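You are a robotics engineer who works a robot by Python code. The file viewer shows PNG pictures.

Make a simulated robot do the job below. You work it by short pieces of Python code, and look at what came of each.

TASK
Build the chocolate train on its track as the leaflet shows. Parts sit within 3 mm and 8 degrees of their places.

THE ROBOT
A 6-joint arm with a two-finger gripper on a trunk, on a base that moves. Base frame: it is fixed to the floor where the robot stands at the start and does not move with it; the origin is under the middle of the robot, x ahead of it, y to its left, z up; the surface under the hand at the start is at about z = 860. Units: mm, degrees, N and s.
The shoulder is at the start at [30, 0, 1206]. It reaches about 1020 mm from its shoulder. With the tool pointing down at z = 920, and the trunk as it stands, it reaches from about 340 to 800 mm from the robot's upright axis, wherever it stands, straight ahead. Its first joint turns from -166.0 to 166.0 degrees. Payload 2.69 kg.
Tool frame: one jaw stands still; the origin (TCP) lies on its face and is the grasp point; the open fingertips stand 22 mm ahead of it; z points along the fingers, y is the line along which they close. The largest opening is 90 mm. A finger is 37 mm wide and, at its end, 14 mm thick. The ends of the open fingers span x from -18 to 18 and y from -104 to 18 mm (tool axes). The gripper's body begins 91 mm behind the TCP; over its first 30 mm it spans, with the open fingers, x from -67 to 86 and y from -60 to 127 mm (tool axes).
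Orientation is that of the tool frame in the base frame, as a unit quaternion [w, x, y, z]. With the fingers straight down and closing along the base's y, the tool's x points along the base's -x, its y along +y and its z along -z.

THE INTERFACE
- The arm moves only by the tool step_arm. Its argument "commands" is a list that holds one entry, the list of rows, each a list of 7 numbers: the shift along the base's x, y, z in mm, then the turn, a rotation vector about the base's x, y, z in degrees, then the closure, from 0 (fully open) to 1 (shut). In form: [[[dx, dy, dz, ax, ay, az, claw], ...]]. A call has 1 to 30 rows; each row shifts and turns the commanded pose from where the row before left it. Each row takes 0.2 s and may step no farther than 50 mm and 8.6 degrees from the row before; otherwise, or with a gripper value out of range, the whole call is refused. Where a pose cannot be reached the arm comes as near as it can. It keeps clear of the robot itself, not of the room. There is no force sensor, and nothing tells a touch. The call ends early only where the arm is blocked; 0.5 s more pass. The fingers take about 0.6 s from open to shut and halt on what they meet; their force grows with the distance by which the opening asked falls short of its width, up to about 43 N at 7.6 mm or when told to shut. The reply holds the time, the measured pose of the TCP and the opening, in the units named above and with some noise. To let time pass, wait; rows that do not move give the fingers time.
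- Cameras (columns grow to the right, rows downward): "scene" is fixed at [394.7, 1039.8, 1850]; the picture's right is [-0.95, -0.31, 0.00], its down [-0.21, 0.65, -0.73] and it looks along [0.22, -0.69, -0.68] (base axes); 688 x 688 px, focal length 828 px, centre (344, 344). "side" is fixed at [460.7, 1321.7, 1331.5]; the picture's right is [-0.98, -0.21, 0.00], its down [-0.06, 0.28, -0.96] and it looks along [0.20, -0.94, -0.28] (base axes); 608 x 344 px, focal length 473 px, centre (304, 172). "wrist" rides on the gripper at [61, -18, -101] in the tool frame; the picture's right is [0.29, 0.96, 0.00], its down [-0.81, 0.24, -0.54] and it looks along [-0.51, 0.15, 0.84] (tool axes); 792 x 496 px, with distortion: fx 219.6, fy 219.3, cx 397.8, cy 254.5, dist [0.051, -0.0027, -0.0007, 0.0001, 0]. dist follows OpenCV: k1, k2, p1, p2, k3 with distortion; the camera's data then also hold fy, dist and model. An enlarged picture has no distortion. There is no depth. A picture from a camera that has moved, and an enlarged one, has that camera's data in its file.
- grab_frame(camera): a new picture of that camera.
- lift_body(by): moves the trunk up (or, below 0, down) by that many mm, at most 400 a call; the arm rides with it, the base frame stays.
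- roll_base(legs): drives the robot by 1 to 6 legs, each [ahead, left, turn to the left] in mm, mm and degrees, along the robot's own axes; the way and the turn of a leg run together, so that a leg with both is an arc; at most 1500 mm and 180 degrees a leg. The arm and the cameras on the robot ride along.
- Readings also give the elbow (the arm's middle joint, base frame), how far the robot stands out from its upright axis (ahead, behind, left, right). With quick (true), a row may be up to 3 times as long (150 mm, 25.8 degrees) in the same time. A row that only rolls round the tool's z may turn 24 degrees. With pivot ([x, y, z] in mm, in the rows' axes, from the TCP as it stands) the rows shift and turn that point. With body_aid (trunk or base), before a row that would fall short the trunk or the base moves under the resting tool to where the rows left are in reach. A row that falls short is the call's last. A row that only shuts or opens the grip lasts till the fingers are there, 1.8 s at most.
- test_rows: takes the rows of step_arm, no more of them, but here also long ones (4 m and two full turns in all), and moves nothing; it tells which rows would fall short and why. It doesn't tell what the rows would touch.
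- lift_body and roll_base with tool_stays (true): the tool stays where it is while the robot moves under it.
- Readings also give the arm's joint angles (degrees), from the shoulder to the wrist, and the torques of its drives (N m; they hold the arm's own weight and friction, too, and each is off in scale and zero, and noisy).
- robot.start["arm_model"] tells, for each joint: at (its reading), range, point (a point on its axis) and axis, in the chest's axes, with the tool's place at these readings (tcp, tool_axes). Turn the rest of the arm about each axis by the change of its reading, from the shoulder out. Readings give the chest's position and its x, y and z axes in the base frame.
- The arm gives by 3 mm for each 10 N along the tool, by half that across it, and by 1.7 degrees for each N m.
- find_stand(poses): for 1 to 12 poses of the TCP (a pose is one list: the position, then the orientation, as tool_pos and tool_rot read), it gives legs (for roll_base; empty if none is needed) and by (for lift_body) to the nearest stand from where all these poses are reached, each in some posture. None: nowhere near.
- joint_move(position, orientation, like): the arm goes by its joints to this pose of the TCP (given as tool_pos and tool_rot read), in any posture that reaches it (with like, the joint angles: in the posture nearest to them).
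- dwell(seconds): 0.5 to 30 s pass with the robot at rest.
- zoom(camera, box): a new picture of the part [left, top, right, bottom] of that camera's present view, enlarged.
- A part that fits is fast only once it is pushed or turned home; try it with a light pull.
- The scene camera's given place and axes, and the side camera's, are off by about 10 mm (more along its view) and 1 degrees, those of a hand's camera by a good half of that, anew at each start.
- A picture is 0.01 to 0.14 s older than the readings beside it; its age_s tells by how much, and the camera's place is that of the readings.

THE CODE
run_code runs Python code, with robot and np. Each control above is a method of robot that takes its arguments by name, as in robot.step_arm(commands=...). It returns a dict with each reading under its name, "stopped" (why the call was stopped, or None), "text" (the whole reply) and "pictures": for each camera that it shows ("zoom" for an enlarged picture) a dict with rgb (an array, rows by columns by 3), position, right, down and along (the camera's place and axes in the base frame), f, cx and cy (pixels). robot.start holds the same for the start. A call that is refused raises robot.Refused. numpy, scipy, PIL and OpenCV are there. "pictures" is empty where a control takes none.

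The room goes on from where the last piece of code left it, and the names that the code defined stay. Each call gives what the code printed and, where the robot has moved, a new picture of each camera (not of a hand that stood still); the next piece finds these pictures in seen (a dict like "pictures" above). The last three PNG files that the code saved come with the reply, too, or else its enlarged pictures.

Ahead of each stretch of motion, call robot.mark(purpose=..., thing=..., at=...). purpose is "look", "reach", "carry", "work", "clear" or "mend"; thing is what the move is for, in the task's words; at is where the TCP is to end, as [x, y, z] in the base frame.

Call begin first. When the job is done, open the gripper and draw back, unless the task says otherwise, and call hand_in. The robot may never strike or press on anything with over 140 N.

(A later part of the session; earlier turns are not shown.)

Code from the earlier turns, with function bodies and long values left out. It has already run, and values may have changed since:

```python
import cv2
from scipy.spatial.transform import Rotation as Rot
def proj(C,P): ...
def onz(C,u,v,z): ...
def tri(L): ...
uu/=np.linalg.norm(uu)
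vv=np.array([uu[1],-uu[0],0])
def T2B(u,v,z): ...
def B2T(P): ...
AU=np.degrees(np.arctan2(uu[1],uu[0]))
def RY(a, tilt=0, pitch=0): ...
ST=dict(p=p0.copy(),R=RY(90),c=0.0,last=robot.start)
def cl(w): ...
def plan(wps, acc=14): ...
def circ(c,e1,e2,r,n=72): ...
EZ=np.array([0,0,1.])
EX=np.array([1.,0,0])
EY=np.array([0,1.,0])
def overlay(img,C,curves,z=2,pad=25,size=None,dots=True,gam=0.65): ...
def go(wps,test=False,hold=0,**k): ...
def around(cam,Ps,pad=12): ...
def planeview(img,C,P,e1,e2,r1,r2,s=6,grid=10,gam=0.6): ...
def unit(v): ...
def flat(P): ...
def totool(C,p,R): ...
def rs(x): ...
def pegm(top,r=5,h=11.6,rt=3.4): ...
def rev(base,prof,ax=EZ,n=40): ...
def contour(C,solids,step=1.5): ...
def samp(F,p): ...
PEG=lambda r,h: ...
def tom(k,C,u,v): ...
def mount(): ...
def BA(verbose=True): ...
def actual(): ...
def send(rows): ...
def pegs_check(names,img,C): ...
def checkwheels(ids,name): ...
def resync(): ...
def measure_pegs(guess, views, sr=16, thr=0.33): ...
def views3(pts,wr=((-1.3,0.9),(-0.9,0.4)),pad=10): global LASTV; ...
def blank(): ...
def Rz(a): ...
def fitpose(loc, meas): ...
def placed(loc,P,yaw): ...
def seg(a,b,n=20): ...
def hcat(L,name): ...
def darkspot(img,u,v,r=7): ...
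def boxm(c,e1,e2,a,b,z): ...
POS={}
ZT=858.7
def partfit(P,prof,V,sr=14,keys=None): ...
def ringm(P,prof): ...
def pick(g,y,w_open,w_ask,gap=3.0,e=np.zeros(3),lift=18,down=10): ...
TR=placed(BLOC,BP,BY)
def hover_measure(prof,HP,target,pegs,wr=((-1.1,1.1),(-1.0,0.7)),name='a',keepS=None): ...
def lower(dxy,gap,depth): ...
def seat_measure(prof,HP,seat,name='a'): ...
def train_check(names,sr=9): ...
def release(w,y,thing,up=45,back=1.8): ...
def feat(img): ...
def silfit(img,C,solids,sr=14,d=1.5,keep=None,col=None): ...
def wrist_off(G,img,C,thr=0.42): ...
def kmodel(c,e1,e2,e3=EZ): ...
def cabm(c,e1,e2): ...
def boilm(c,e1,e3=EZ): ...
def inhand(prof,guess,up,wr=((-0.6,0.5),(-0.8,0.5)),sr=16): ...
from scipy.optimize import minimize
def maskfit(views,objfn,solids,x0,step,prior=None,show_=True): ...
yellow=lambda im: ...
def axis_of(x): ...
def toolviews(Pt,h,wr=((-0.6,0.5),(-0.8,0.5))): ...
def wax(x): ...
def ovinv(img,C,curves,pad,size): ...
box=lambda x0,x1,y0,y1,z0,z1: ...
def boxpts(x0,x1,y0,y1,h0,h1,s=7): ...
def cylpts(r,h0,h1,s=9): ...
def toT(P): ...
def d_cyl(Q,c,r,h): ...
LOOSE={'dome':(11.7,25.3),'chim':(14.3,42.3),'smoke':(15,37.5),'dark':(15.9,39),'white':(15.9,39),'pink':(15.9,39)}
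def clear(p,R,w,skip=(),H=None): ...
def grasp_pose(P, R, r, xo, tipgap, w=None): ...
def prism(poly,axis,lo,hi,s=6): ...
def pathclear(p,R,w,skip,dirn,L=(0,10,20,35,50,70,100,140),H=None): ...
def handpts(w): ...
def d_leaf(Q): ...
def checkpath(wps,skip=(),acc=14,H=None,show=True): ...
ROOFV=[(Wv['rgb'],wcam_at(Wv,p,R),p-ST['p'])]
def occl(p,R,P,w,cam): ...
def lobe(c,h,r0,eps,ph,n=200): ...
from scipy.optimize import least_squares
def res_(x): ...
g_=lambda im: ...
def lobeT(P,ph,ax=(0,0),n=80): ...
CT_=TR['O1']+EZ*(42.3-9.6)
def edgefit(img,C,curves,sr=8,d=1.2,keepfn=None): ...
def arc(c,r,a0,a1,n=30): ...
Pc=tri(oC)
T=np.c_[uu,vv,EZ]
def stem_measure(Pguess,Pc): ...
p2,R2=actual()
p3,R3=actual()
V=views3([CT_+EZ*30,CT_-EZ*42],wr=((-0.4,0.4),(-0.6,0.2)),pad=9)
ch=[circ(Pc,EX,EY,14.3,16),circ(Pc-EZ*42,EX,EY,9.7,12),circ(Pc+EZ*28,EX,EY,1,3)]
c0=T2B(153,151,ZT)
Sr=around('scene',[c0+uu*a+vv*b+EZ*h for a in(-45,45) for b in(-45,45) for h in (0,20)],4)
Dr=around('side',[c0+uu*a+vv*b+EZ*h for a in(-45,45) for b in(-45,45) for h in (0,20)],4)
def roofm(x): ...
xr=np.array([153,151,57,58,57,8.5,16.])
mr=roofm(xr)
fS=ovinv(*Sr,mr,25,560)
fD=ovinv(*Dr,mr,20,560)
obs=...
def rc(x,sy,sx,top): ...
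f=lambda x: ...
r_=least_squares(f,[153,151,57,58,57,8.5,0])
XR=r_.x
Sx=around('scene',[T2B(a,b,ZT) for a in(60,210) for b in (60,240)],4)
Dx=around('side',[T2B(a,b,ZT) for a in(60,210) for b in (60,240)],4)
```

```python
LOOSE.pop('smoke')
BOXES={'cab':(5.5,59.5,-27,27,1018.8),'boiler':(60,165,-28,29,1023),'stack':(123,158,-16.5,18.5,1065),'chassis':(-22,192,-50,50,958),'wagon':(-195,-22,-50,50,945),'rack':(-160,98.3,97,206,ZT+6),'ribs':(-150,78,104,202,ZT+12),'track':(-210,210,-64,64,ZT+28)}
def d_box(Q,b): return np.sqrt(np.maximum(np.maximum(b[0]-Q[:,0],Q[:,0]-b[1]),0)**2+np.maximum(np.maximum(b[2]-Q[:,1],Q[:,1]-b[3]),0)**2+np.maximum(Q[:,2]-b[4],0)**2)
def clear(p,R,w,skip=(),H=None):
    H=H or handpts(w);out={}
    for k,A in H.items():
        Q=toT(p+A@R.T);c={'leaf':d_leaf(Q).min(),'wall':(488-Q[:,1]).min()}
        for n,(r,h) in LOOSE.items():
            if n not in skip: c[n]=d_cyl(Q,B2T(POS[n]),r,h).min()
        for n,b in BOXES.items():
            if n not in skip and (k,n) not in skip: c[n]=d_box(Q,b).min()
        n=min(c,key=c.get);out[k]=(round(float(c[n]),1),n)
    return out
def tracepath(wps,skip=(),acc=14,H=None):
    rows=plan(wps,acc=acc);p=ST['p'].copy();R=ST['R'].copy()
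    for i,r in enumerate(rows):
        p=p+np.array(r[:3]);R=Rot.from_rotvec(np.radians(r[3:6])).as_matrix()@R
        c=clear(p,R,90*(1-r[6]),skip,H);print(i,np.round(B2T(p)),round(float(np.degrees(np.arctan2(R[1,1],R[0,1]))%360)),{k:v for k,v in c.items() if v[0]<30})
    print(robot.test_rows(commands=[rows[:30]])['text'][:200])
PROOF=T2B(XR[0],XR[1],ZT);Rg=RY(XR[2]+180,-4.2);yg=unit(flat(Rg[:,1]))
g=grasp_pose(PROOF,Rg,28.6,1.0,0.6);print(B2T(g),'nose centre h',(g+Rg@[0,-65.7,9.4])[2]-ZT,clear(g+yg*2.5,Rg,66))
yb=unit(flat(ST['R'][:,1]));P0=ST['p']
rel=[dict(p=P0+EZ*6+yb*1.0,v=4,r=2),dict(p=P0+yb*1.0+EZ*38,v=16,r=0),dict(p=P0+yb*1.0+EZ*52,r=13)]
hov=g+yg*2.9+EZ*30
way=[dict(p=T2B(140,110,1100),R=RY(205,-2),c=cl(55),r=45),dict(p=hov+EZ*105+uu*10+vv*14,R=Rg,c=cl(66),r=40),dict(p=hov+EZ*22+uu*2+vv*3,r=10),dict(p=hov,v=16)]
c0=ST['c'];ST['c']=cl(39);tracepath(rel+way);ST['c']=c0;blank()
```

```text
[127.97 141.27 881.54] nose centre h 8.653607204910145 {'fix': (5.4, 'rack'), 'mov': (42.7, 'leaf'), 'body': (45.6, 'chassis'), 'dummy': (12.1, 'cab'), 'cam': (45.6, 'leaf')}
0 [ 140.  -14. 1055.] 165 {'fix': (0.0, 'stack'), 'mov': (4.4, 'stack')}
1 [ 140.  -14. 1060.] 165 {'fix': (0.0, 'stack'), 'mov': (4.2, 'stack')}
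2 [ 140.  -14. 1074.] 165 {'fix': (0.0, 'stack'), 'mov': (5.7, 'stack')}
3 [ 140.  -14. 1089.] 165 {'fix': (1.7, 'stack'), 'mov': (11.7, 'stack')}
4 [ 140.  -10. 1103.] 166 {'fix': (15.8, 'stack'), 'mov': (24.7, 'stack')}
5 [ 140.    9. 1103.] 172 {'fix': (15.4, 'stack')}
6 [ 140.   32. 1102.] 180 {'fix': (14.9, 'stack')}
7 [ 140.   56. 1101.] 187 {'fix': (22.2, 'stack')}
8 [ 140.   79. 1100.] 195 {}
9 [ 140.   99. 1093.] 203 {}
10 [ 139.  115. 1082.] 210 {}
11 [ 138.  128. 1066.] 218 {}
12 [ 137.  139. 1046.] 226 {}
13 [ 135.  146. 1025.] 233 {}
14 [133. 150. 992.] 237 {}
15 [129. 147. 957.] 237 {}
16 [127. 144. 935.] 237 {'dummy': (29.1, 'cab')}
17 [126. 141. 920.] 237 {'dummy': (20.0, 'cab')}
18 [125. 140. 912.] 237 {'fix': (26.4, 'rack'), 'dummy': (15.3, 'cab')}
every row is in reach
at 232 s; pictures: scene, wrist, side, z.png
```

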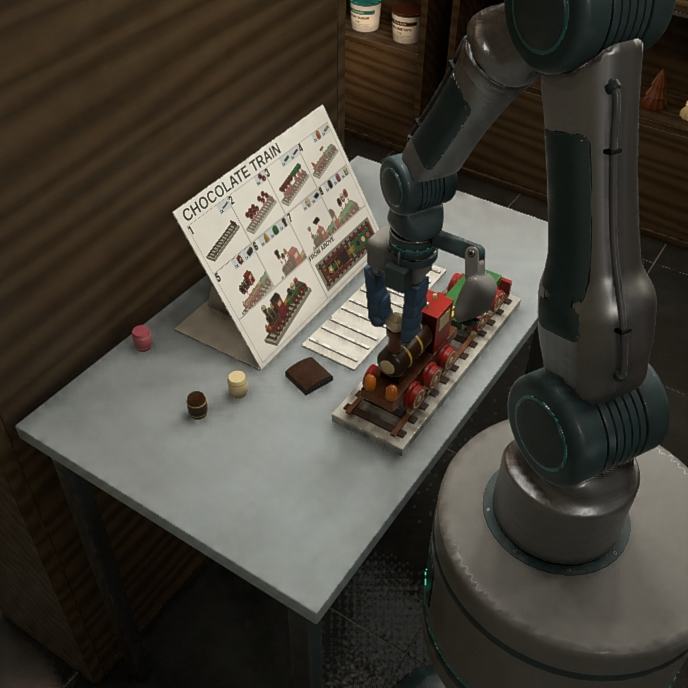

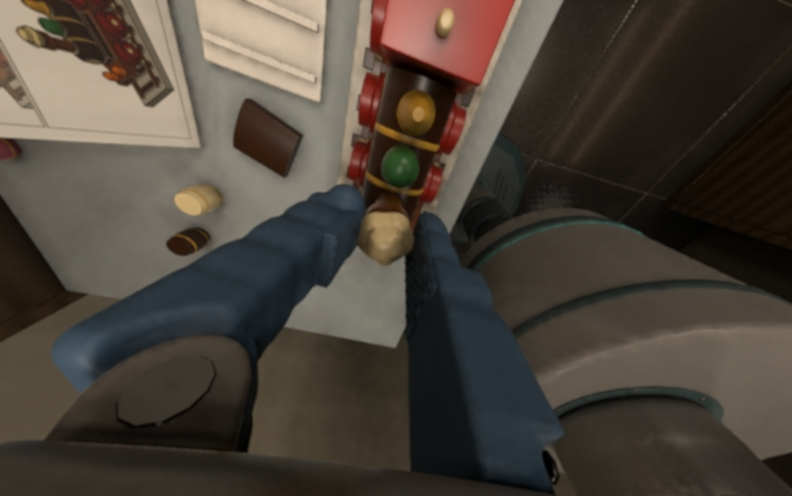

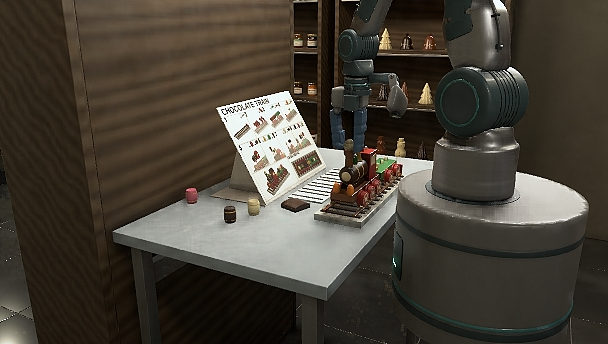

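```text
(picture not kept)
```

```python
robot.mark(purpose='clear',thing='smoke puff',at=(ST['p']+EZ*54).tolist())
send([[*(yb*1.0+EZ*1.0),0,0,0,cl(39)],[*(yb*0.8+EZ*0.6),0,0,0,cl(39)]])
P0=ST['p'];rel=[dict(p=P0+EZ*4+yb*1.4,v=3,r=1.5),dict(p=P0+yb*1.4+EZ*37,v=16,r=0),dict(p=P0+yb*1.4+EZ*51,r=13)]
robot.mark(purpose='reach',thing='roof',at=g.tolist())
go(rel+way)
def roofm(x,z0=ZT):
    c=T2B(x[0],x[1],z0);a=np.radians(x[2]);ey=np.array([np.cos(a),np.sin(a),0]);ex=np.cross(EZ,ey);W,Lr,h0=57.3,57.5,8.6
    t=np.cos(np.linspace(0,np.pi,21));hz=h0+8.4*np.sqrt(1-t**2)
    return [c+ex*s*Lr/2+(t*W/2)[:,None]*ey+hz[:,None]*EZ for s in(-1,1)]+[seg(c+ex*s*Lr/2-ey*W/2,c+ex*s*Lr/2+ey*W/2,21) for s in(-1,1)]+[seg(c+ey*s*W/2-ex*Lr/2+EZ*h,c+ey*s*W/2+ex*Lr/2+EZ*h,21) for s in(-1,1) for h in(0,h0)]
V=views3([PROOF+uu*45,PROOF-uu*45,PROOF+vv*45,PROOF-vv*45,PROOF+EZ*60],wr=((-0.8,0.5),(-0.9,0.5)),pad=6)
p,R=actual();fj=[p+np.array([[x,0,22.3] for x in np.linspace(-16.5,16.5,10)])@R.T]
hcat([overlay(*V[k],roofm(XR)+fj,size=480,pad=30,gam=0.5) for k in 'WSD'],'a');print('arm err',(p-ST['p'])@T)
S=around('scene',[CT_+EZ*30,CT_-EZ*45],10);D=around('side',[CT_+EZ*30,CT_-EZ*45],10)
L=[lobe(Pc-EZ*10,19.5,16.16,0.07,AU+90,n=50),circ(Pc,EX,EY,14.3,16),circ(Pc-EZ*42,EX,EY,9.7,12)]
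hcat([overlay(*S,L,size=600,pad=55),overlay(*D,L,size=600,pad=50)],'b')
```

```text
t 232.8 tcp [ 577.4  158.  1055.3] uvz [ 139.42  -16.13 1055.3 ] err [-1.25 -0.67  2.3 ] rot err [0.25 0.05 0.09] grip 38.8 tq [1.8, -16.09, 0.6, -7.51, 0.04, 0.23, -0.18]
t 237.1 tcp [722.7 104.  912.9] uvz [125.84 138.29 912.9 ] err [-1.85  1.16  1.36] rot err [ 0.24 -0.03 -0.38] grip 65.7 tq [1.5, -26.43, 0.64, -6.26, -0.04, 0.11, -0.14]
arm err [ 0.76 -1.54  1.22]
at 237 s; pictures: scene, wrist, side, a.png, b.png
```

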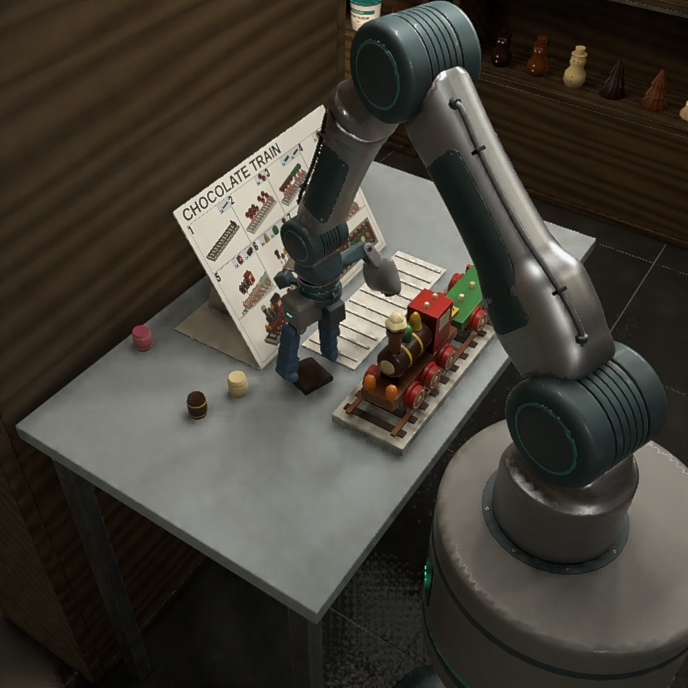

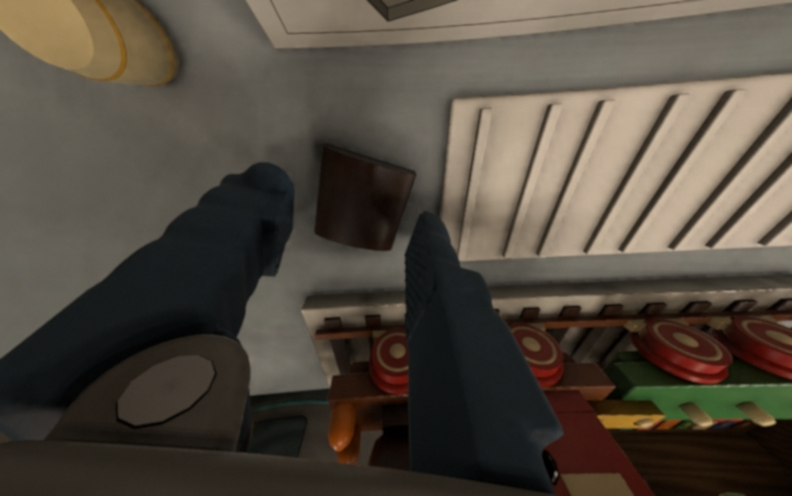

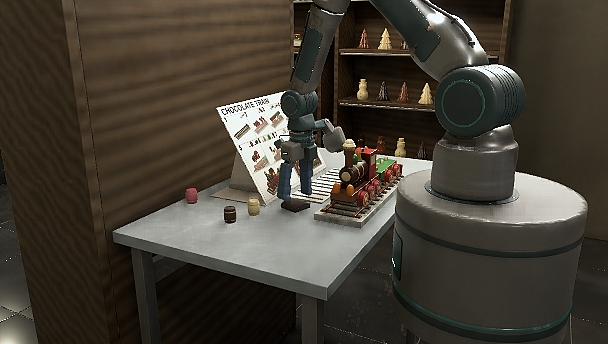

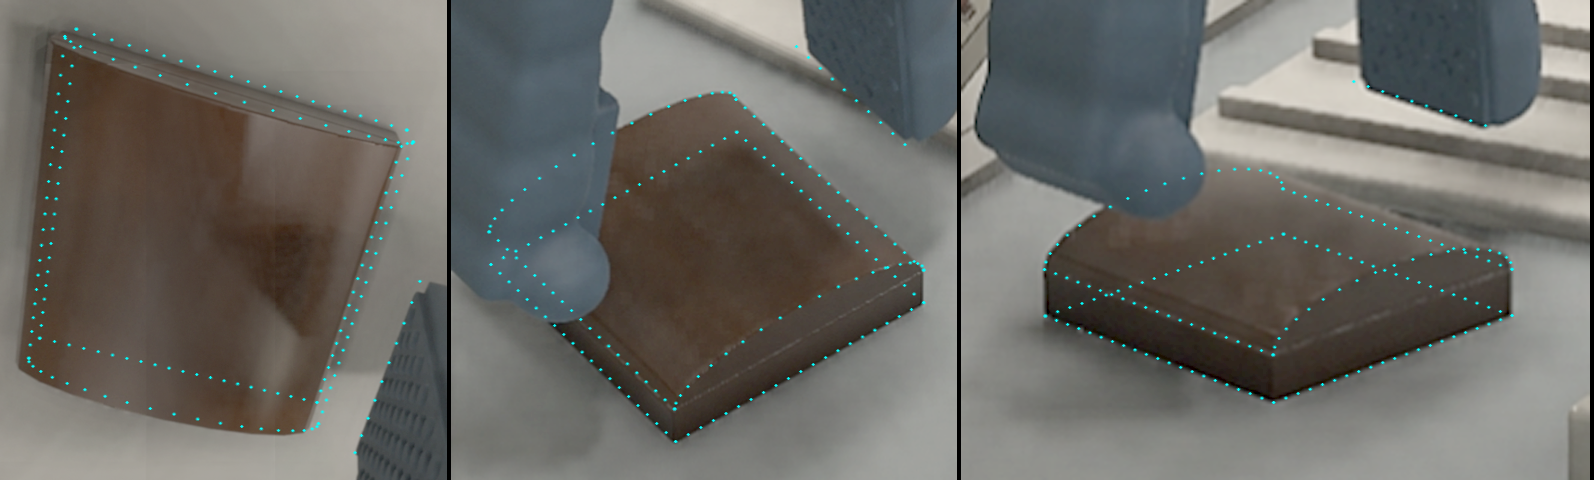

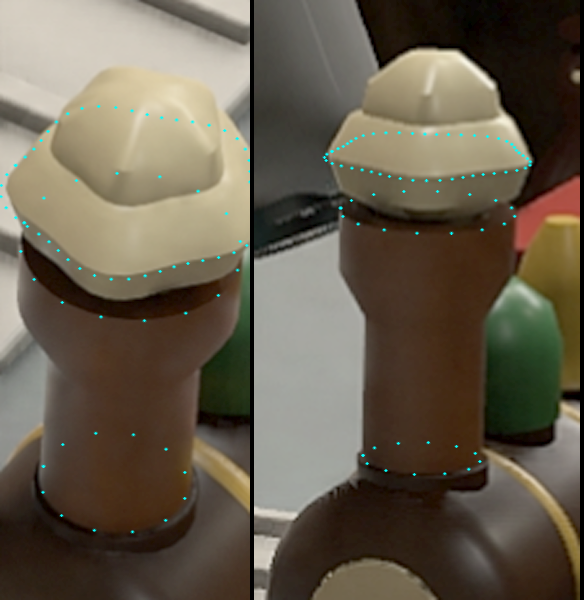

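```python
mm=roofm(XR)+fj;fS=ovinv(*V['S'],mm,30,480);fD=ovinv(*V['D'],mm,30,480)
Pn=tri([(V['S'][1],*fS(562-451,275)),(V['D'][1],*fD(1157-961,171))]);print('nose end in tool (reading frame)',R.T@(Pn-p),'h',Pn[2]-ZT)
Pt=tri([(V['S'][1],*fS(908-451,138)),(V['D'][1],*fD(1486-961,125))]);print('fixed tip corner',R.T@(Pt-p),'h',Pt[2]-ZT)
img,C=V['W'];rm=roofm(XR)
s,v=edgefit(img,C,[rm[0],rm[1],rm[5],rm[7]],16,1.5);ref=PROOF+EZ*9;dWr=onz(C,*(proj(C,ref)+s),ref[2])-ref;print(s,v,'roof vs reading, tool axes',R.T@dWr)
print('nose h by reading',(p+R@[-20.5,-74.2,7.2])[2]-ZT,'cmd',(ST['p']+ST['R']@[-20.5,-74.2,7.2])[2]-ZT)
hcat([overlay(*V['D'],[circ(Pn,R[:,1],R[:,2],8.5,24)]+fj,size=500,pad=30,gam=0.5),overlay(*V['S'],[circ(Pn,R[:,1],R[:,2],8.5,24)]+fj,size=500,pad=30,gam=0.5)],'a')
```

```text
nose end in tool (reading frame) [-13.87 -73.95   6.98] h 41.96347523798477
fixed tip corner [-14.81   1.95  23.35] h 30.93437460094833
[-12.9   4.6] 0.71362156 roof vs reading, tool axes [-1.36 -1.87 -0.13]
nose h by reading 41.73804539847356 cmd 40.225174379219084
at 237 s; pictures: a.png
```

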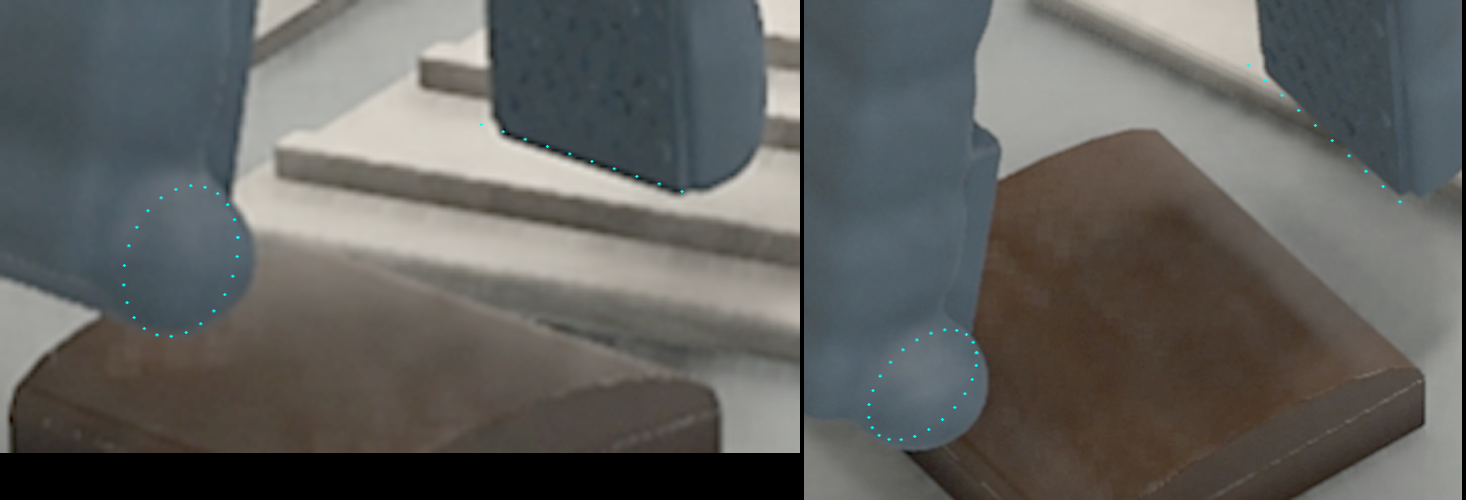

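```python
e=yg*1.6+EZ*1.2
w,pg=pick(g,yg,66,50.5,gap=2.6,e=e,down=14)
HPg=pg[1].T@(PROOF-pg[0]);print(w,'expected in hand',HPg)
robot.mark(purpose='carry',thing='roof',at=((TR['C1']+TR['C2'])/2+EZ*15-vv*28).tolist())
go([dict(p=ST['p']+EZ*6,v=4,r=3),dict(p=ST['p']+EZ*24+vv*2+uu*1,v=8)],acc=7)
p,R=actual();print(ST['last']['grip_width'])
def roofT(P,rv):
    # roof in the tool frame: base centre P, rotation rv (deg) from 'square to the tool'
    Rr=Rot.from_rotvec(np.radians(rv)).as_matrix();O=T2B(0,0,0)
    return [P+((c-O)*[1,1,-1])@Rr.T for c in roofm([0,0,90],0)]
TV=toolviews(HPg,15,wr=((-0.9,0.5),(-0.9,0.6)))
Pb=[p+R@(HPg+[a,b,c]) for a in(-32,32) for b in(-32,32) for c in (0,-18)]
S=around('scene',Pb,6);D=around('side',Pb,5);TV=[TV[0],(S[0],totool(S[1],p,R)),(D[0],totool(D[1],p,R))]
P1=np.array([HPg[0]-1.2,-29.2,HPg[2]])
hcat([overlay(*v,roofT(P1,[4.2,0,0]),size=480,pad=25,gam=0.5) for v in TV],'a')
```

```text
t 238.5 tcp [725.4 106.6 882.5] uvz [129.06 140.2  882.5 ] err [-1.35  0.42  2.16] rot err [ 0.24 -0.03 -0.38] grip 65.7 tq [1.06, -26.51, 0.59, -5.37, 0.03, 0.08, -0.16]
t 239.7 tcp [725.6 106.6 882.5] uvz [129.11 140.4  882.5 ] err [-1.15  0.42  2.16] rot err [ 0.27  0.08 -0.39] grip 57.0 tq [1.47, -26.17, 0.69, -5.72, 0.11, -0.01, -0.25]
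57.0 expected in hand [  1.38 -28.01  21.95]
t 241.1 tcp [727.5 106.8 905.5] uvz [129.81 142.18 905.5 ] err [-1.44  0.19  1.16] rot err [ 0.27  0.08 -0.39] grip 57.0 tq [1.39, -26.75, 0.38, -6.09, -0.07, 0.06, -0.17]
57.0
at 241 s; pictures: scene, wrist, side, a.png
```

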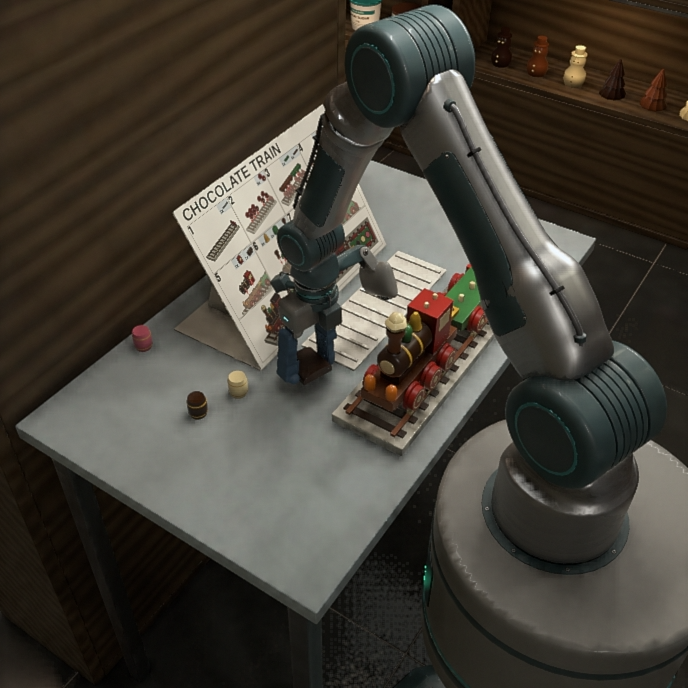

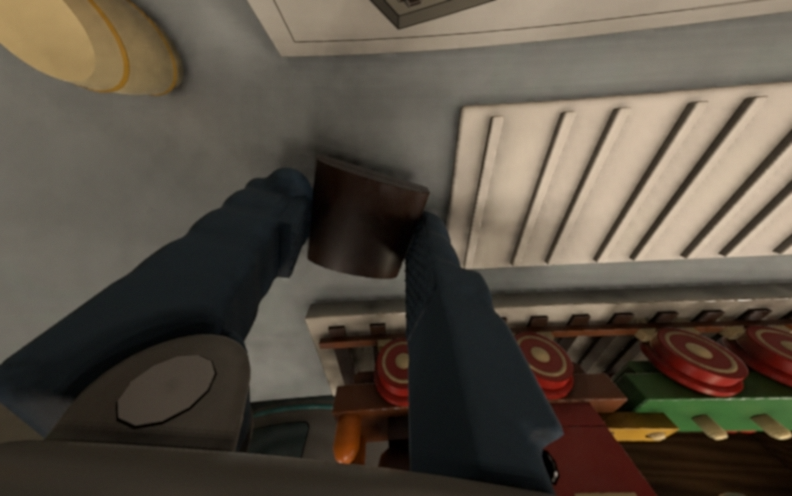

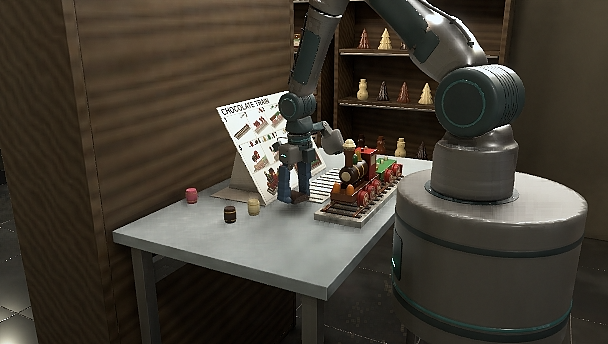

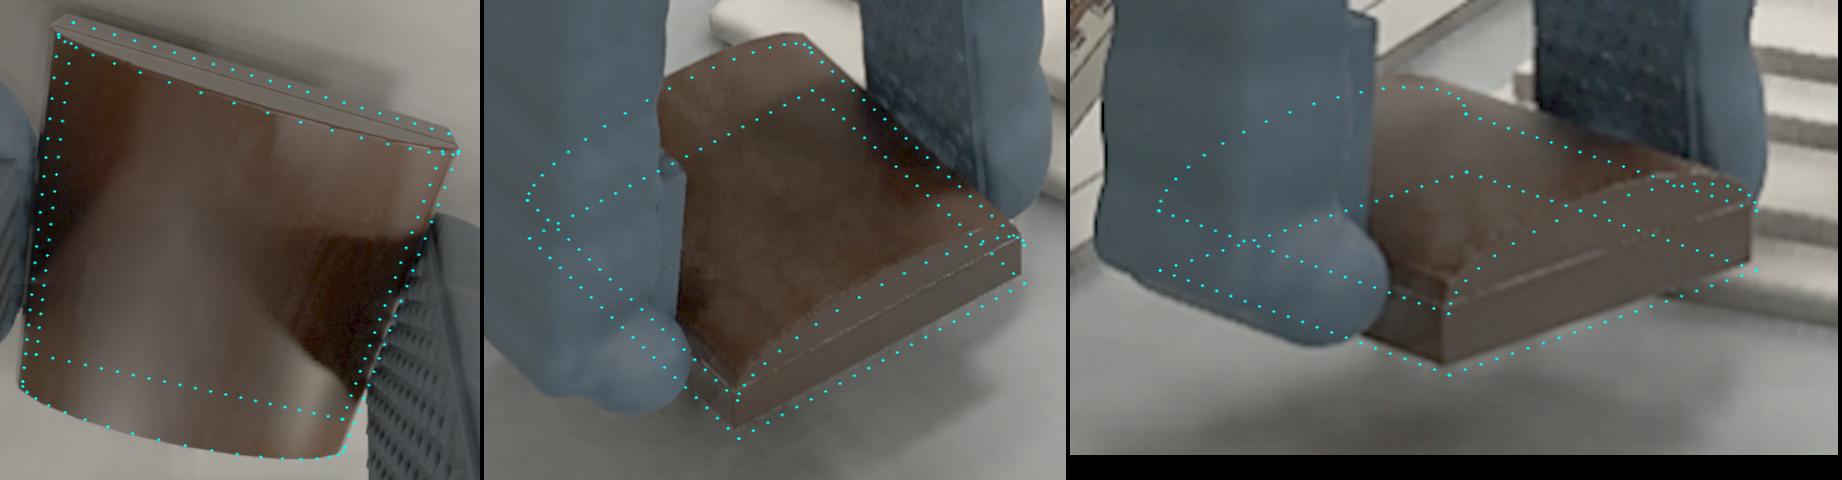

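```python
def posefit(views,curvefn,x0,step,prior,keeps=None,d=1.3):
    Fs=[np.log(cv2.GaussianBlur(img.astype(np.float32),(0,0),1.0)+12) for img,C in views]
    def cost(x):
        c=0
        for i,((img,C),F) in enumerate(zip(views,Fs)):
            cs=curvefn(x,i);P=[];N=[]
            for cu in cs:
                q=proj(C,cu);t=np.gradient(q,axis=0);n=np.c_[t[:,1],-t[:,0]];n/=np.linalg.norm(n,axis=1)[:,None]+1e-9;P.append(q);N.append(n)
            P=np.vstack(P);N=np.vstack(N);c-=np.tanh(np.linalg.norm(samp(F,P+N*d)-samp(F,P-N*d),axis=1)/0.6).mean()
        return c+prior(x)
    x=np.array(x0,float)
    for s in (1,0.5,0.25): x=minimize(cost,x,method='Nelder-Mead',options=dict(initial_simplex=np.vstack([x,x+np.diag(step)*s]),xatol=0.02,fatol=1e-5,maxfev=900)).x
    return x,cost(x)
cf=lambda x,i:[roofT(x[:3],x[3:])[k] for k in (0,1,3,5,7)]
x0=np.r_[P1[0]+0.6,-29.8,21.2,4.2,0,0]
xh,c_=posefit(TV[:1],cf,x0,[0.8,0.8,0.8,0.8,0.8,0.8],lambda x:0.02*((x[2]-21.2)**2+(x[3]-4.2)**2+x[4]**2));print(xh,c_)
Vp=dict(S=around('scene',[TR['C1']+uu*15+vv*28,TR['C2']-uu*15-vv*28,TR['C1']+uu*15-vv*28,TR['C2']-uu*15+vv*28],10),D=around('side',[TR['C1']+uu*15+vv*28,TR['C2']-uu*15-vv*28,TR['C1']+uu*15-vv*28,TR['C2']-uu*15+vv*28],12))
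mp=measure_pegs({n:TR[n] for n in('C1','C2')},Vp,sr=5)
hcat([overlay(*TV[0],roofT(xh[:3],xh[3:]),size=480,pad=25,gam=0.5)]+[overlay(*Vp[k],[circ(TR[n],EX,EY,2.4,12) for n in('C1','C2')],size=420,pad=60) for k in 'SD'],'a')
HP=xh[:3];Rt=RY(AU+90,-xh[3]);PC=(TR['C1']+TR['C2'])/2;tgt=PC+EZ*9-Rt@HP
Hh=handpts(57);Hh['roof']=np.vstack(roofT(HP,xh[3:]))
way=[dict(p=ST['p']+EZ*125+vv*6+uu*4,v=26,r=45),dict(p=T2B(62,62,1085),R=RY(192,-4.2),v=30,r=45),dict(p=tgt+EZ*20,R=Rt,v=26,r=14),dict(p=tgt,v=8)]
tracepath(way,acc=8,H=Hh)
```

```text
[  0.93 -29.7   21.13   4.53  -0.61  -0.07] -0.5623742605818078
C1  S[-0.8, -1.4]0.78 D[-0.8, -0.8]0.82 -> [  45.46    0.28 1018.79] res 0.2
C2  S[0.2, -1.0]0.78 D[-0.2, -0.2]0.86 -> [  19.32   -0.03 1018.69] res 0.1
0 [130. 144. 911.] 237 {'fix': (27.7, 'rack'), 'dummy': (18.2, 'cab')}
1 [131. 145. 926.] 237 {'dummy': (25.7, 'cab')}
2 [131. 146. 948.] 237 {}
3 [132. 147. 973.] 237 {}
4 [132. 147. 999.] 237 {}
5 [ 127.  141. 1023.] 237 {}
6 [ 123.  136. 1033.] 232 {}
7 [ 116.  128. 1041.] 226 {}
8 [ 109.  119. 1049.] 221 {}
9 [ 100.  109. 1055.] 216 {}
10 [  92.   98. 1062.] 211 {}
11 [  84.   88. 1068.] 205 {}
12 [  76.   77. 1073.] 200 {}
13 [  69.   66. 1077.] 195 {}
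14 [  62.   53. 1079.] 190 {}
15 [  56.   40. 1080.] 185 {}
16 [  51.   25. 1079.] 181 {}
17 [  46.   11. 1077.] 176 {}
18 [  41.   -4. 1075.] 172 {'fix': (29.5, 'boiler'), 'roof': (28.5, 'boiler')}
19 [  37.  -17. 1073.] 168 {'fix': (27.8, 'boiler'), 'roof': (26.5, 'boiler')}
20 [  35.  -25. 1070.] 165 {'fix': (25.7, 'boiler'), 'mov': (26.4, 'boiler'), 'roof': (23.9, 'boiler')}
21 [  34.  -28. 1064.] 165 {'fix': (20.8, 'boiler'), 'mov': (20.7, 'boiler'), 'roof': (18.4, 'boiler')}
22 [  34.  -28. 1057.] 165 {'fix': (14.0, 'boiler'), 'mov': (13.7, 'boiler'), 'roof': (10.5, 'boiler')}
23 [  34.  -28. 1051.] 165 {'fix': (10.0, 'boiler'), 'mov': (9.6, 'boiler'), 'roof': (4.9, 'boiler')}
would fall short: row 6 (row 6: joint 6 at its end (1 is at the shoulder); short by 10.0 mm and 1.0 degrees; another posture of the arm reaches the last pose; with body_aid the robot looks for a place
at 241 s; pictures: scene, wrist, side, a.png
```

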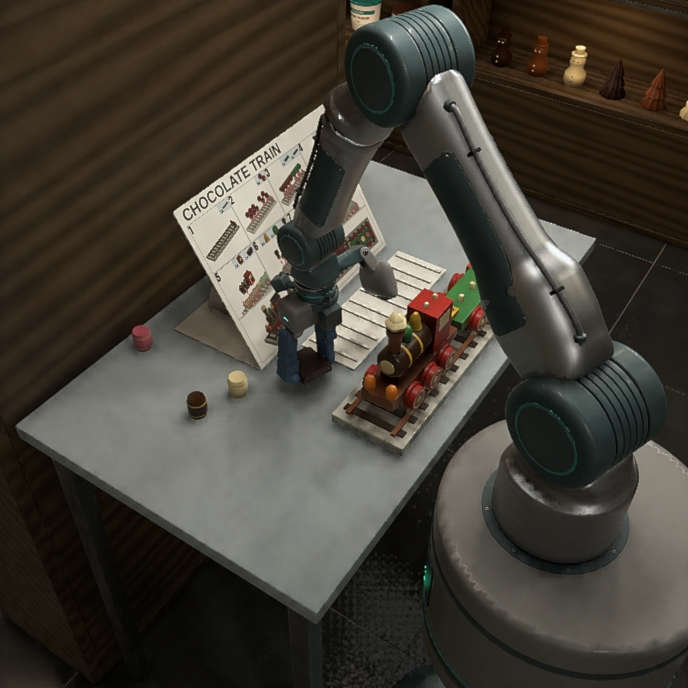

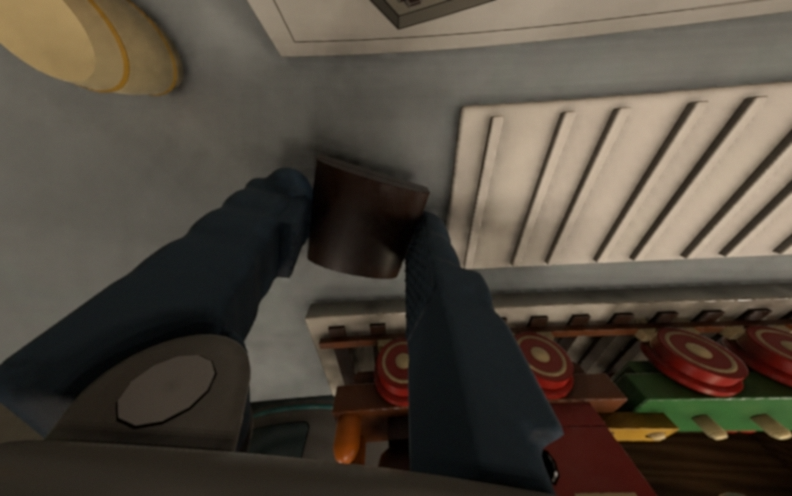

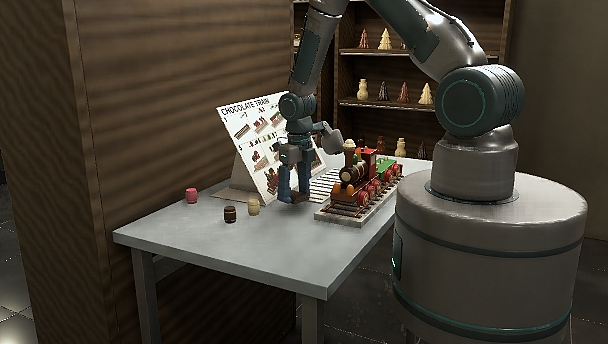

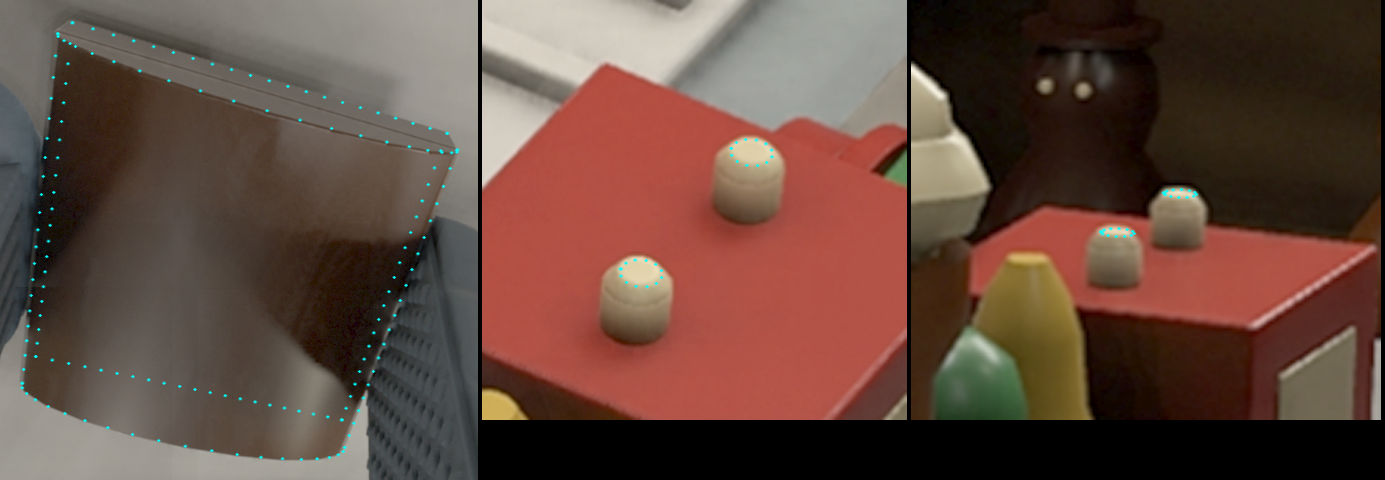

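```python
TR.update(mp);PC=(TR['C1']+TR['C2'])/2
Rt=RY(AU+90,-4.3,0.2);tgt=PC+EZ*9-Rt@HP
way=[dict(p=ST['p']+EZ*50+vv*8+uu*6,R=RY(235,-4.2),v=24,r=20),dict(p=ST['p']+EZ*135+vv*4+uu*2,R=RY(222,-4.2),v=26,r=40),dict(p=T2B(62,62,1085),R=RY(189,-4.2),v=30,r=45),dict(p=tgt+EZ*20,R=Rt,v=26,r=14),dict(p=tgt,v=8)]
rows=plan(way,acc=8);t=robot.test_rows(commands=[rows])['text'];print(len(rows),t[:200])
p_=ST['p'].copy();R_=ST['R'].copy();mn=[]
for r in rows[:-4]:
    p_=p_+np.array(r[:3]);R_=Rot.from_rotvec(np.radians(r[3:6])).as_matrix()@R_;c=clear(p_,R_,57,(),Hh);mn.append(min((v[0],k,v[1]) for k,v in c.items()))
print(sorted(mn)[:4])
assert 'every row' in t and min(mn)[0]>15
go(way,acc=8)
p,R=actual();Pw=p+R@HP
V=views3([Pw+uu*a+vv*b+EZ*c for a in(-32,32) for b in(-32,32) for c in(-22,18)],wr=((-0.9,0.6),(-1.0,0.6)),pad=5)
rm=[p+A@R.T for A in roofT(HP,xh[3:])];cabt=[seg(PC-EZ*7.6+uu*26.5*s+vv*26.5,PC-EZ*7.6+uu*26.5*s-vv*26.5) for s in(-1,1)]+[seg(PC-EZ*7.6+vv*26.5*s+uu*26.5,PC-EZ*7.6+vv*26.5*s-uu*26.5) for s in(-1,1)]
hcat([overlay(*V[k],rm+cabt,size=560,pad=25,gam=0.5) for k in 'WSD'],'a');print((Pw-PC)@T)
```

```text
22 every row is in reach
[(18.3, 'dummy', 'cab'), (26.3, 'dummy', 'cab'), (26.5, 'roof', 'boiler'), (28.7, 'roof', 'boiler')]
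t 246.0 tcp [ 535.4   59.9 1051.5] uvz [  33.7   -30.64 1051.5 ] err [-2.56  1.02  0.46] rot err [-0.14  0.03 -0.26] grip 57.0 tq [1.25, -20.0, 0.65, -7.7, -0.03, 0.14, -0.17]
[-0.76 -2.49  9.33]
at 246 s; pictures: scene, wrist, side, a.png
```

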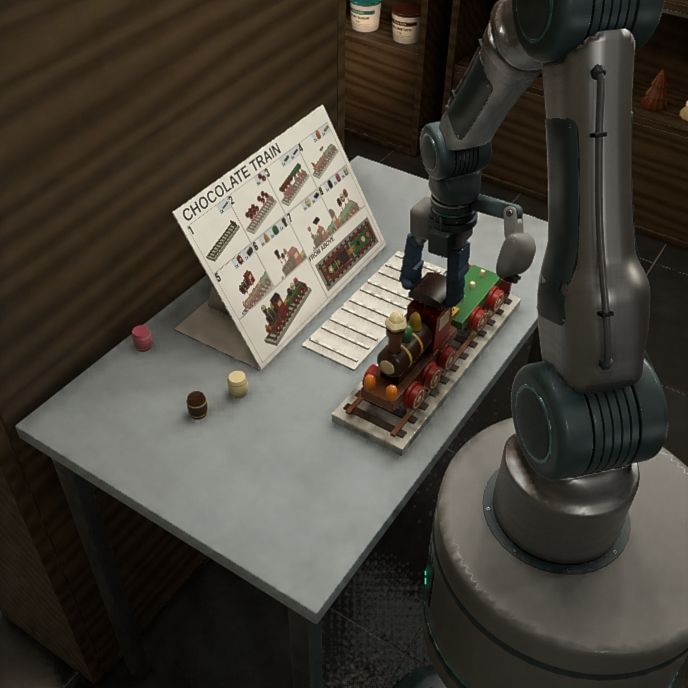

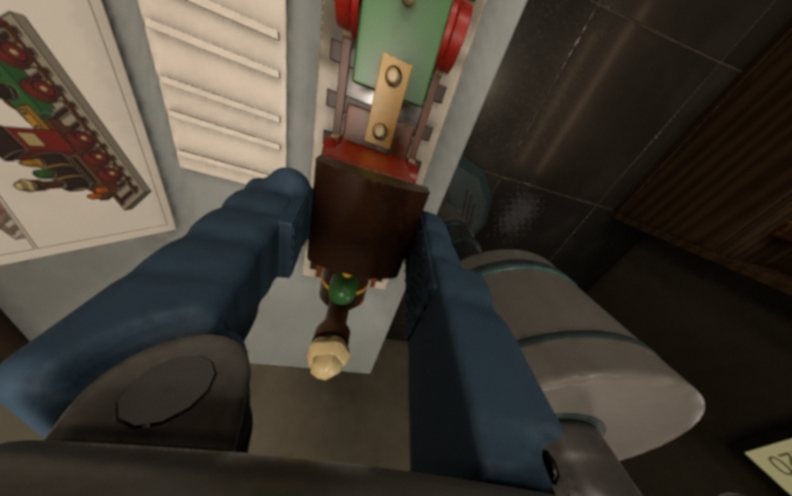

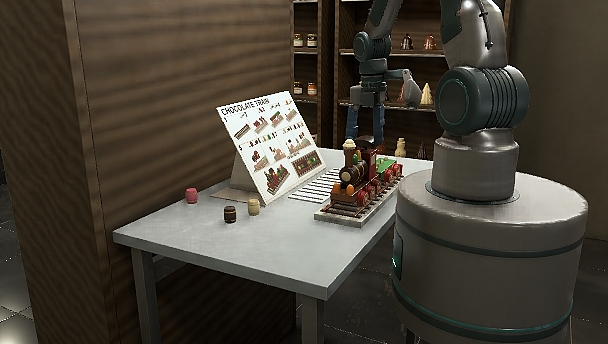

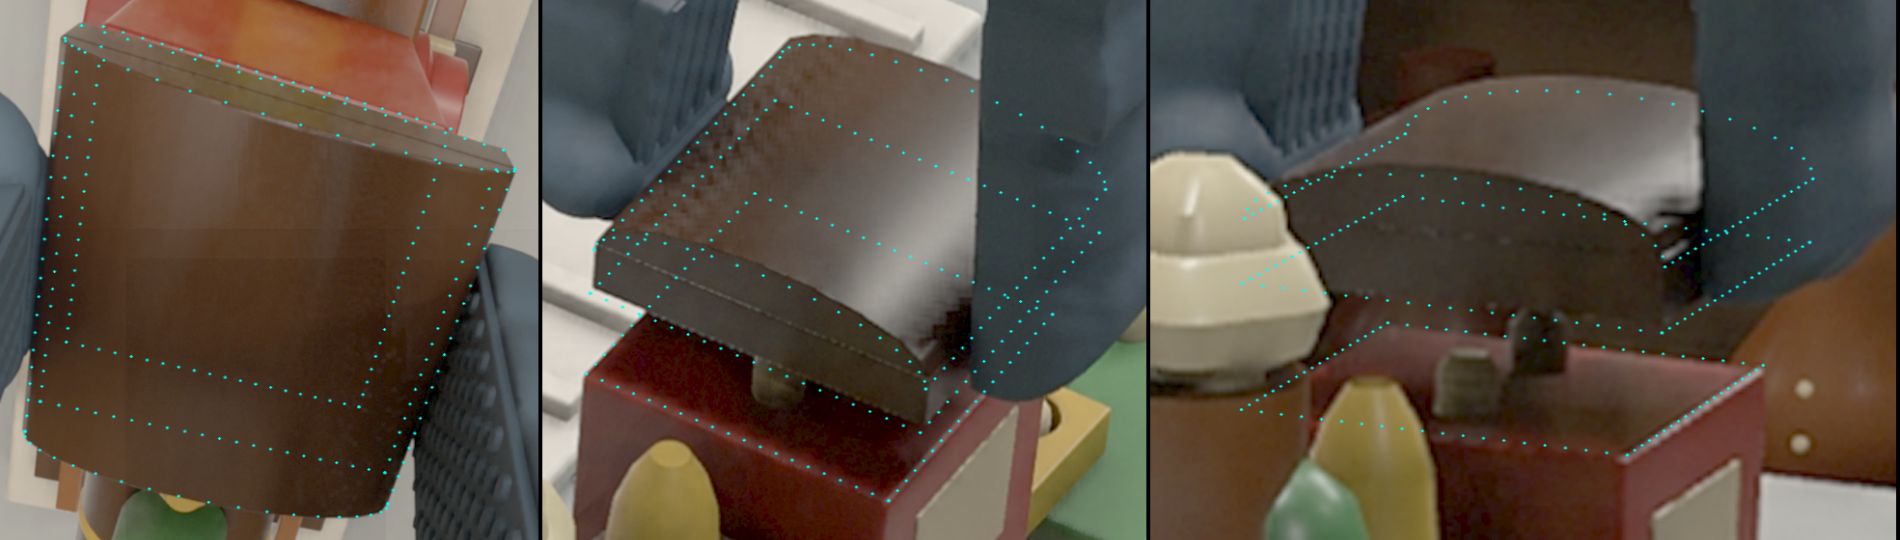

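```python
def roofW(x):
    c=B2T(Pw)+x[:3];return roofm([c[0],c[1],AU+90+x[3]],c[2])
# ends: 0 is at -ex, 1 at +ex (ex = z x ey)
fr=0 if (roofW(np.zeros(4))[0].mean(0)-Pw)@uu>0 else 1
def cf(x,i):
    m=roofW(x);top=m[2+fr]+EZ*8.6;c0,c1=m[2+fr][0],m[2+fr][-1]
    if i==0: return [m[2+fr],top,m[1-fr][1:13] if (m[1-fr][1]-Pw)@vv>0 else m[1-fr][8:-1],seg(c0,c0+EZ*8.6,6),seg(c1,c1+EZ*8.6,6)]
    near=c0 if (c0-Pw)@vv<0 else c1;sel=lambda A:A[((A-Pw)@vv<18)]
    return [sel(m[2+fr]),sel(m[fr]),seg(near,near+EZ*8.6,6),m[1-fr][((m[1-fr]-Pw)@vv>-12)&((m[1-fr]-Pw)@vv<24)]]
xo,c_=posefit([V['S'],V['D']],cf,[0,0,1.2,0],[0.7,0.7,0.7,0.7],lambda x:0.004*x[3]**2,d=1.0);print(xo,c_,'roof-cab',(Pw-PC)@T+xo[:3])
d=wrist_off({n:TR[n] for n in('B1','G4')},*V['W'],thr=0.2)
img,C=V['W'];s,v=edgefit(img,C,[cabt[0][3:-6]],10,1.5);print('cab rear edge',s,v,(onz(C,*(proj(C,cabt[0][8])+s),cabt[0][8][2])-cabt[0][8])@T)
hcat([overlay(*V[k],cf(xo,i),size=520,pad=25,gam=0.5) for i,k in enumerate('SD')],'a')
```

```text
[ 0.23 -0.15  1.64 -0.02] -1.062640880948999 roof-cab [-0.53 -2.64 10.97]
B1 [1.09 1.21] 0.6; G4 [0.43 0.55] 0.68; cab rear edge [10.5  2.6] 0.9267931 [-0.07 -1.55  0.  ]
at 246 s; pictures: a.png
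```

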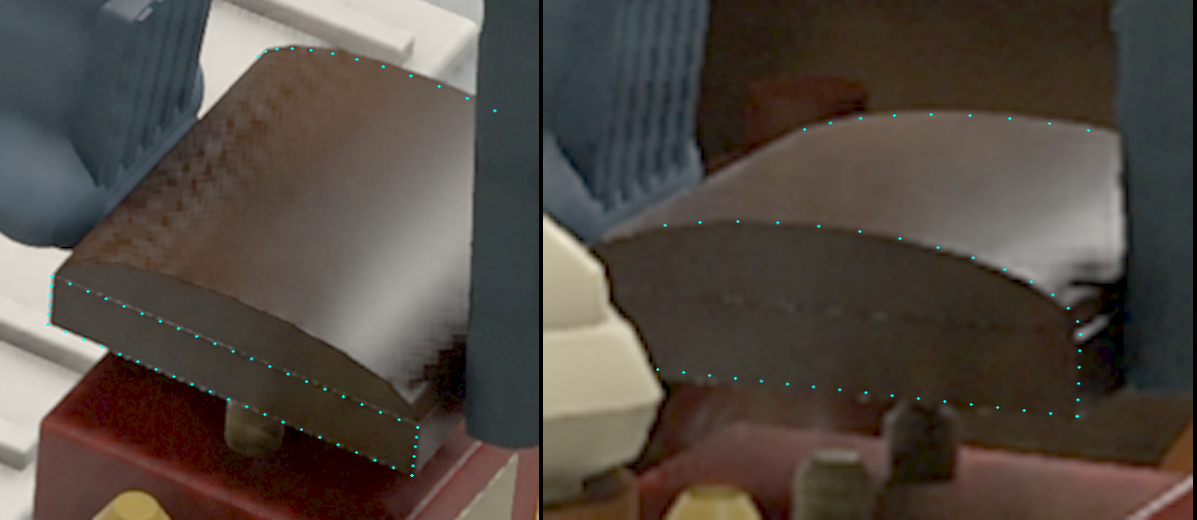

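```python
lower(uu*0.3+vv*2.3,11.0,7.7)
p,R=actual();Pw=p+R@HP;print('reading roof-seat',(Pw-PC+EZ*7.5)@T)
V=views3([Pw+uu*a+vv*b+EZ*c for a in(-32,32) for b in(-32,32) for c in(-22,18)],wr=((-0.9,0.6),(-1.0,0.6)),pad=5)
xo,c_=posefit([V['S'],V['D']],cf,[0,0,1.2,0],[0.7,0.7,0.7,0.7],lambda x:0.004*x[3]**2,d=1.0);print(xo,c_,'roof-seat',(Pw-PC+EZ*7.5)@T+xo[:3])
c=B2T(PC-EZ*7.5);ideal=roofm([c[0],c[1],AU+90],c[2])
hcat([overlay(*V['W'],[p+A@R.T for A in roofT(HP,xh[3:])],size=480,pad=25,gam=0.5)]+[overlay(*V[k],ideal,size=480,pad=35,gam=0.5) for k in 'SD'],'a')
```

```text
t 247.4 tcp [ 539.6   60.1 1034.4] uvz [  35.    -26.64 1034.4 ] err [-0.65  1.54  2.06] rot err [-0.14  0.03 -0.26] grip 57.0 tq [2.0, -20.11, 0.33, -7.43, 0.14, 0.13, -0.23]
reading roof-seat [1.45 1.89 0.3 ]
[-0.53 -1.53  0.98 -0.  ] -0.9898150833742813 roof-seat [0.92 0.36 1.27]
at 247 s; pictures: scene, wrist, side, a.png
```

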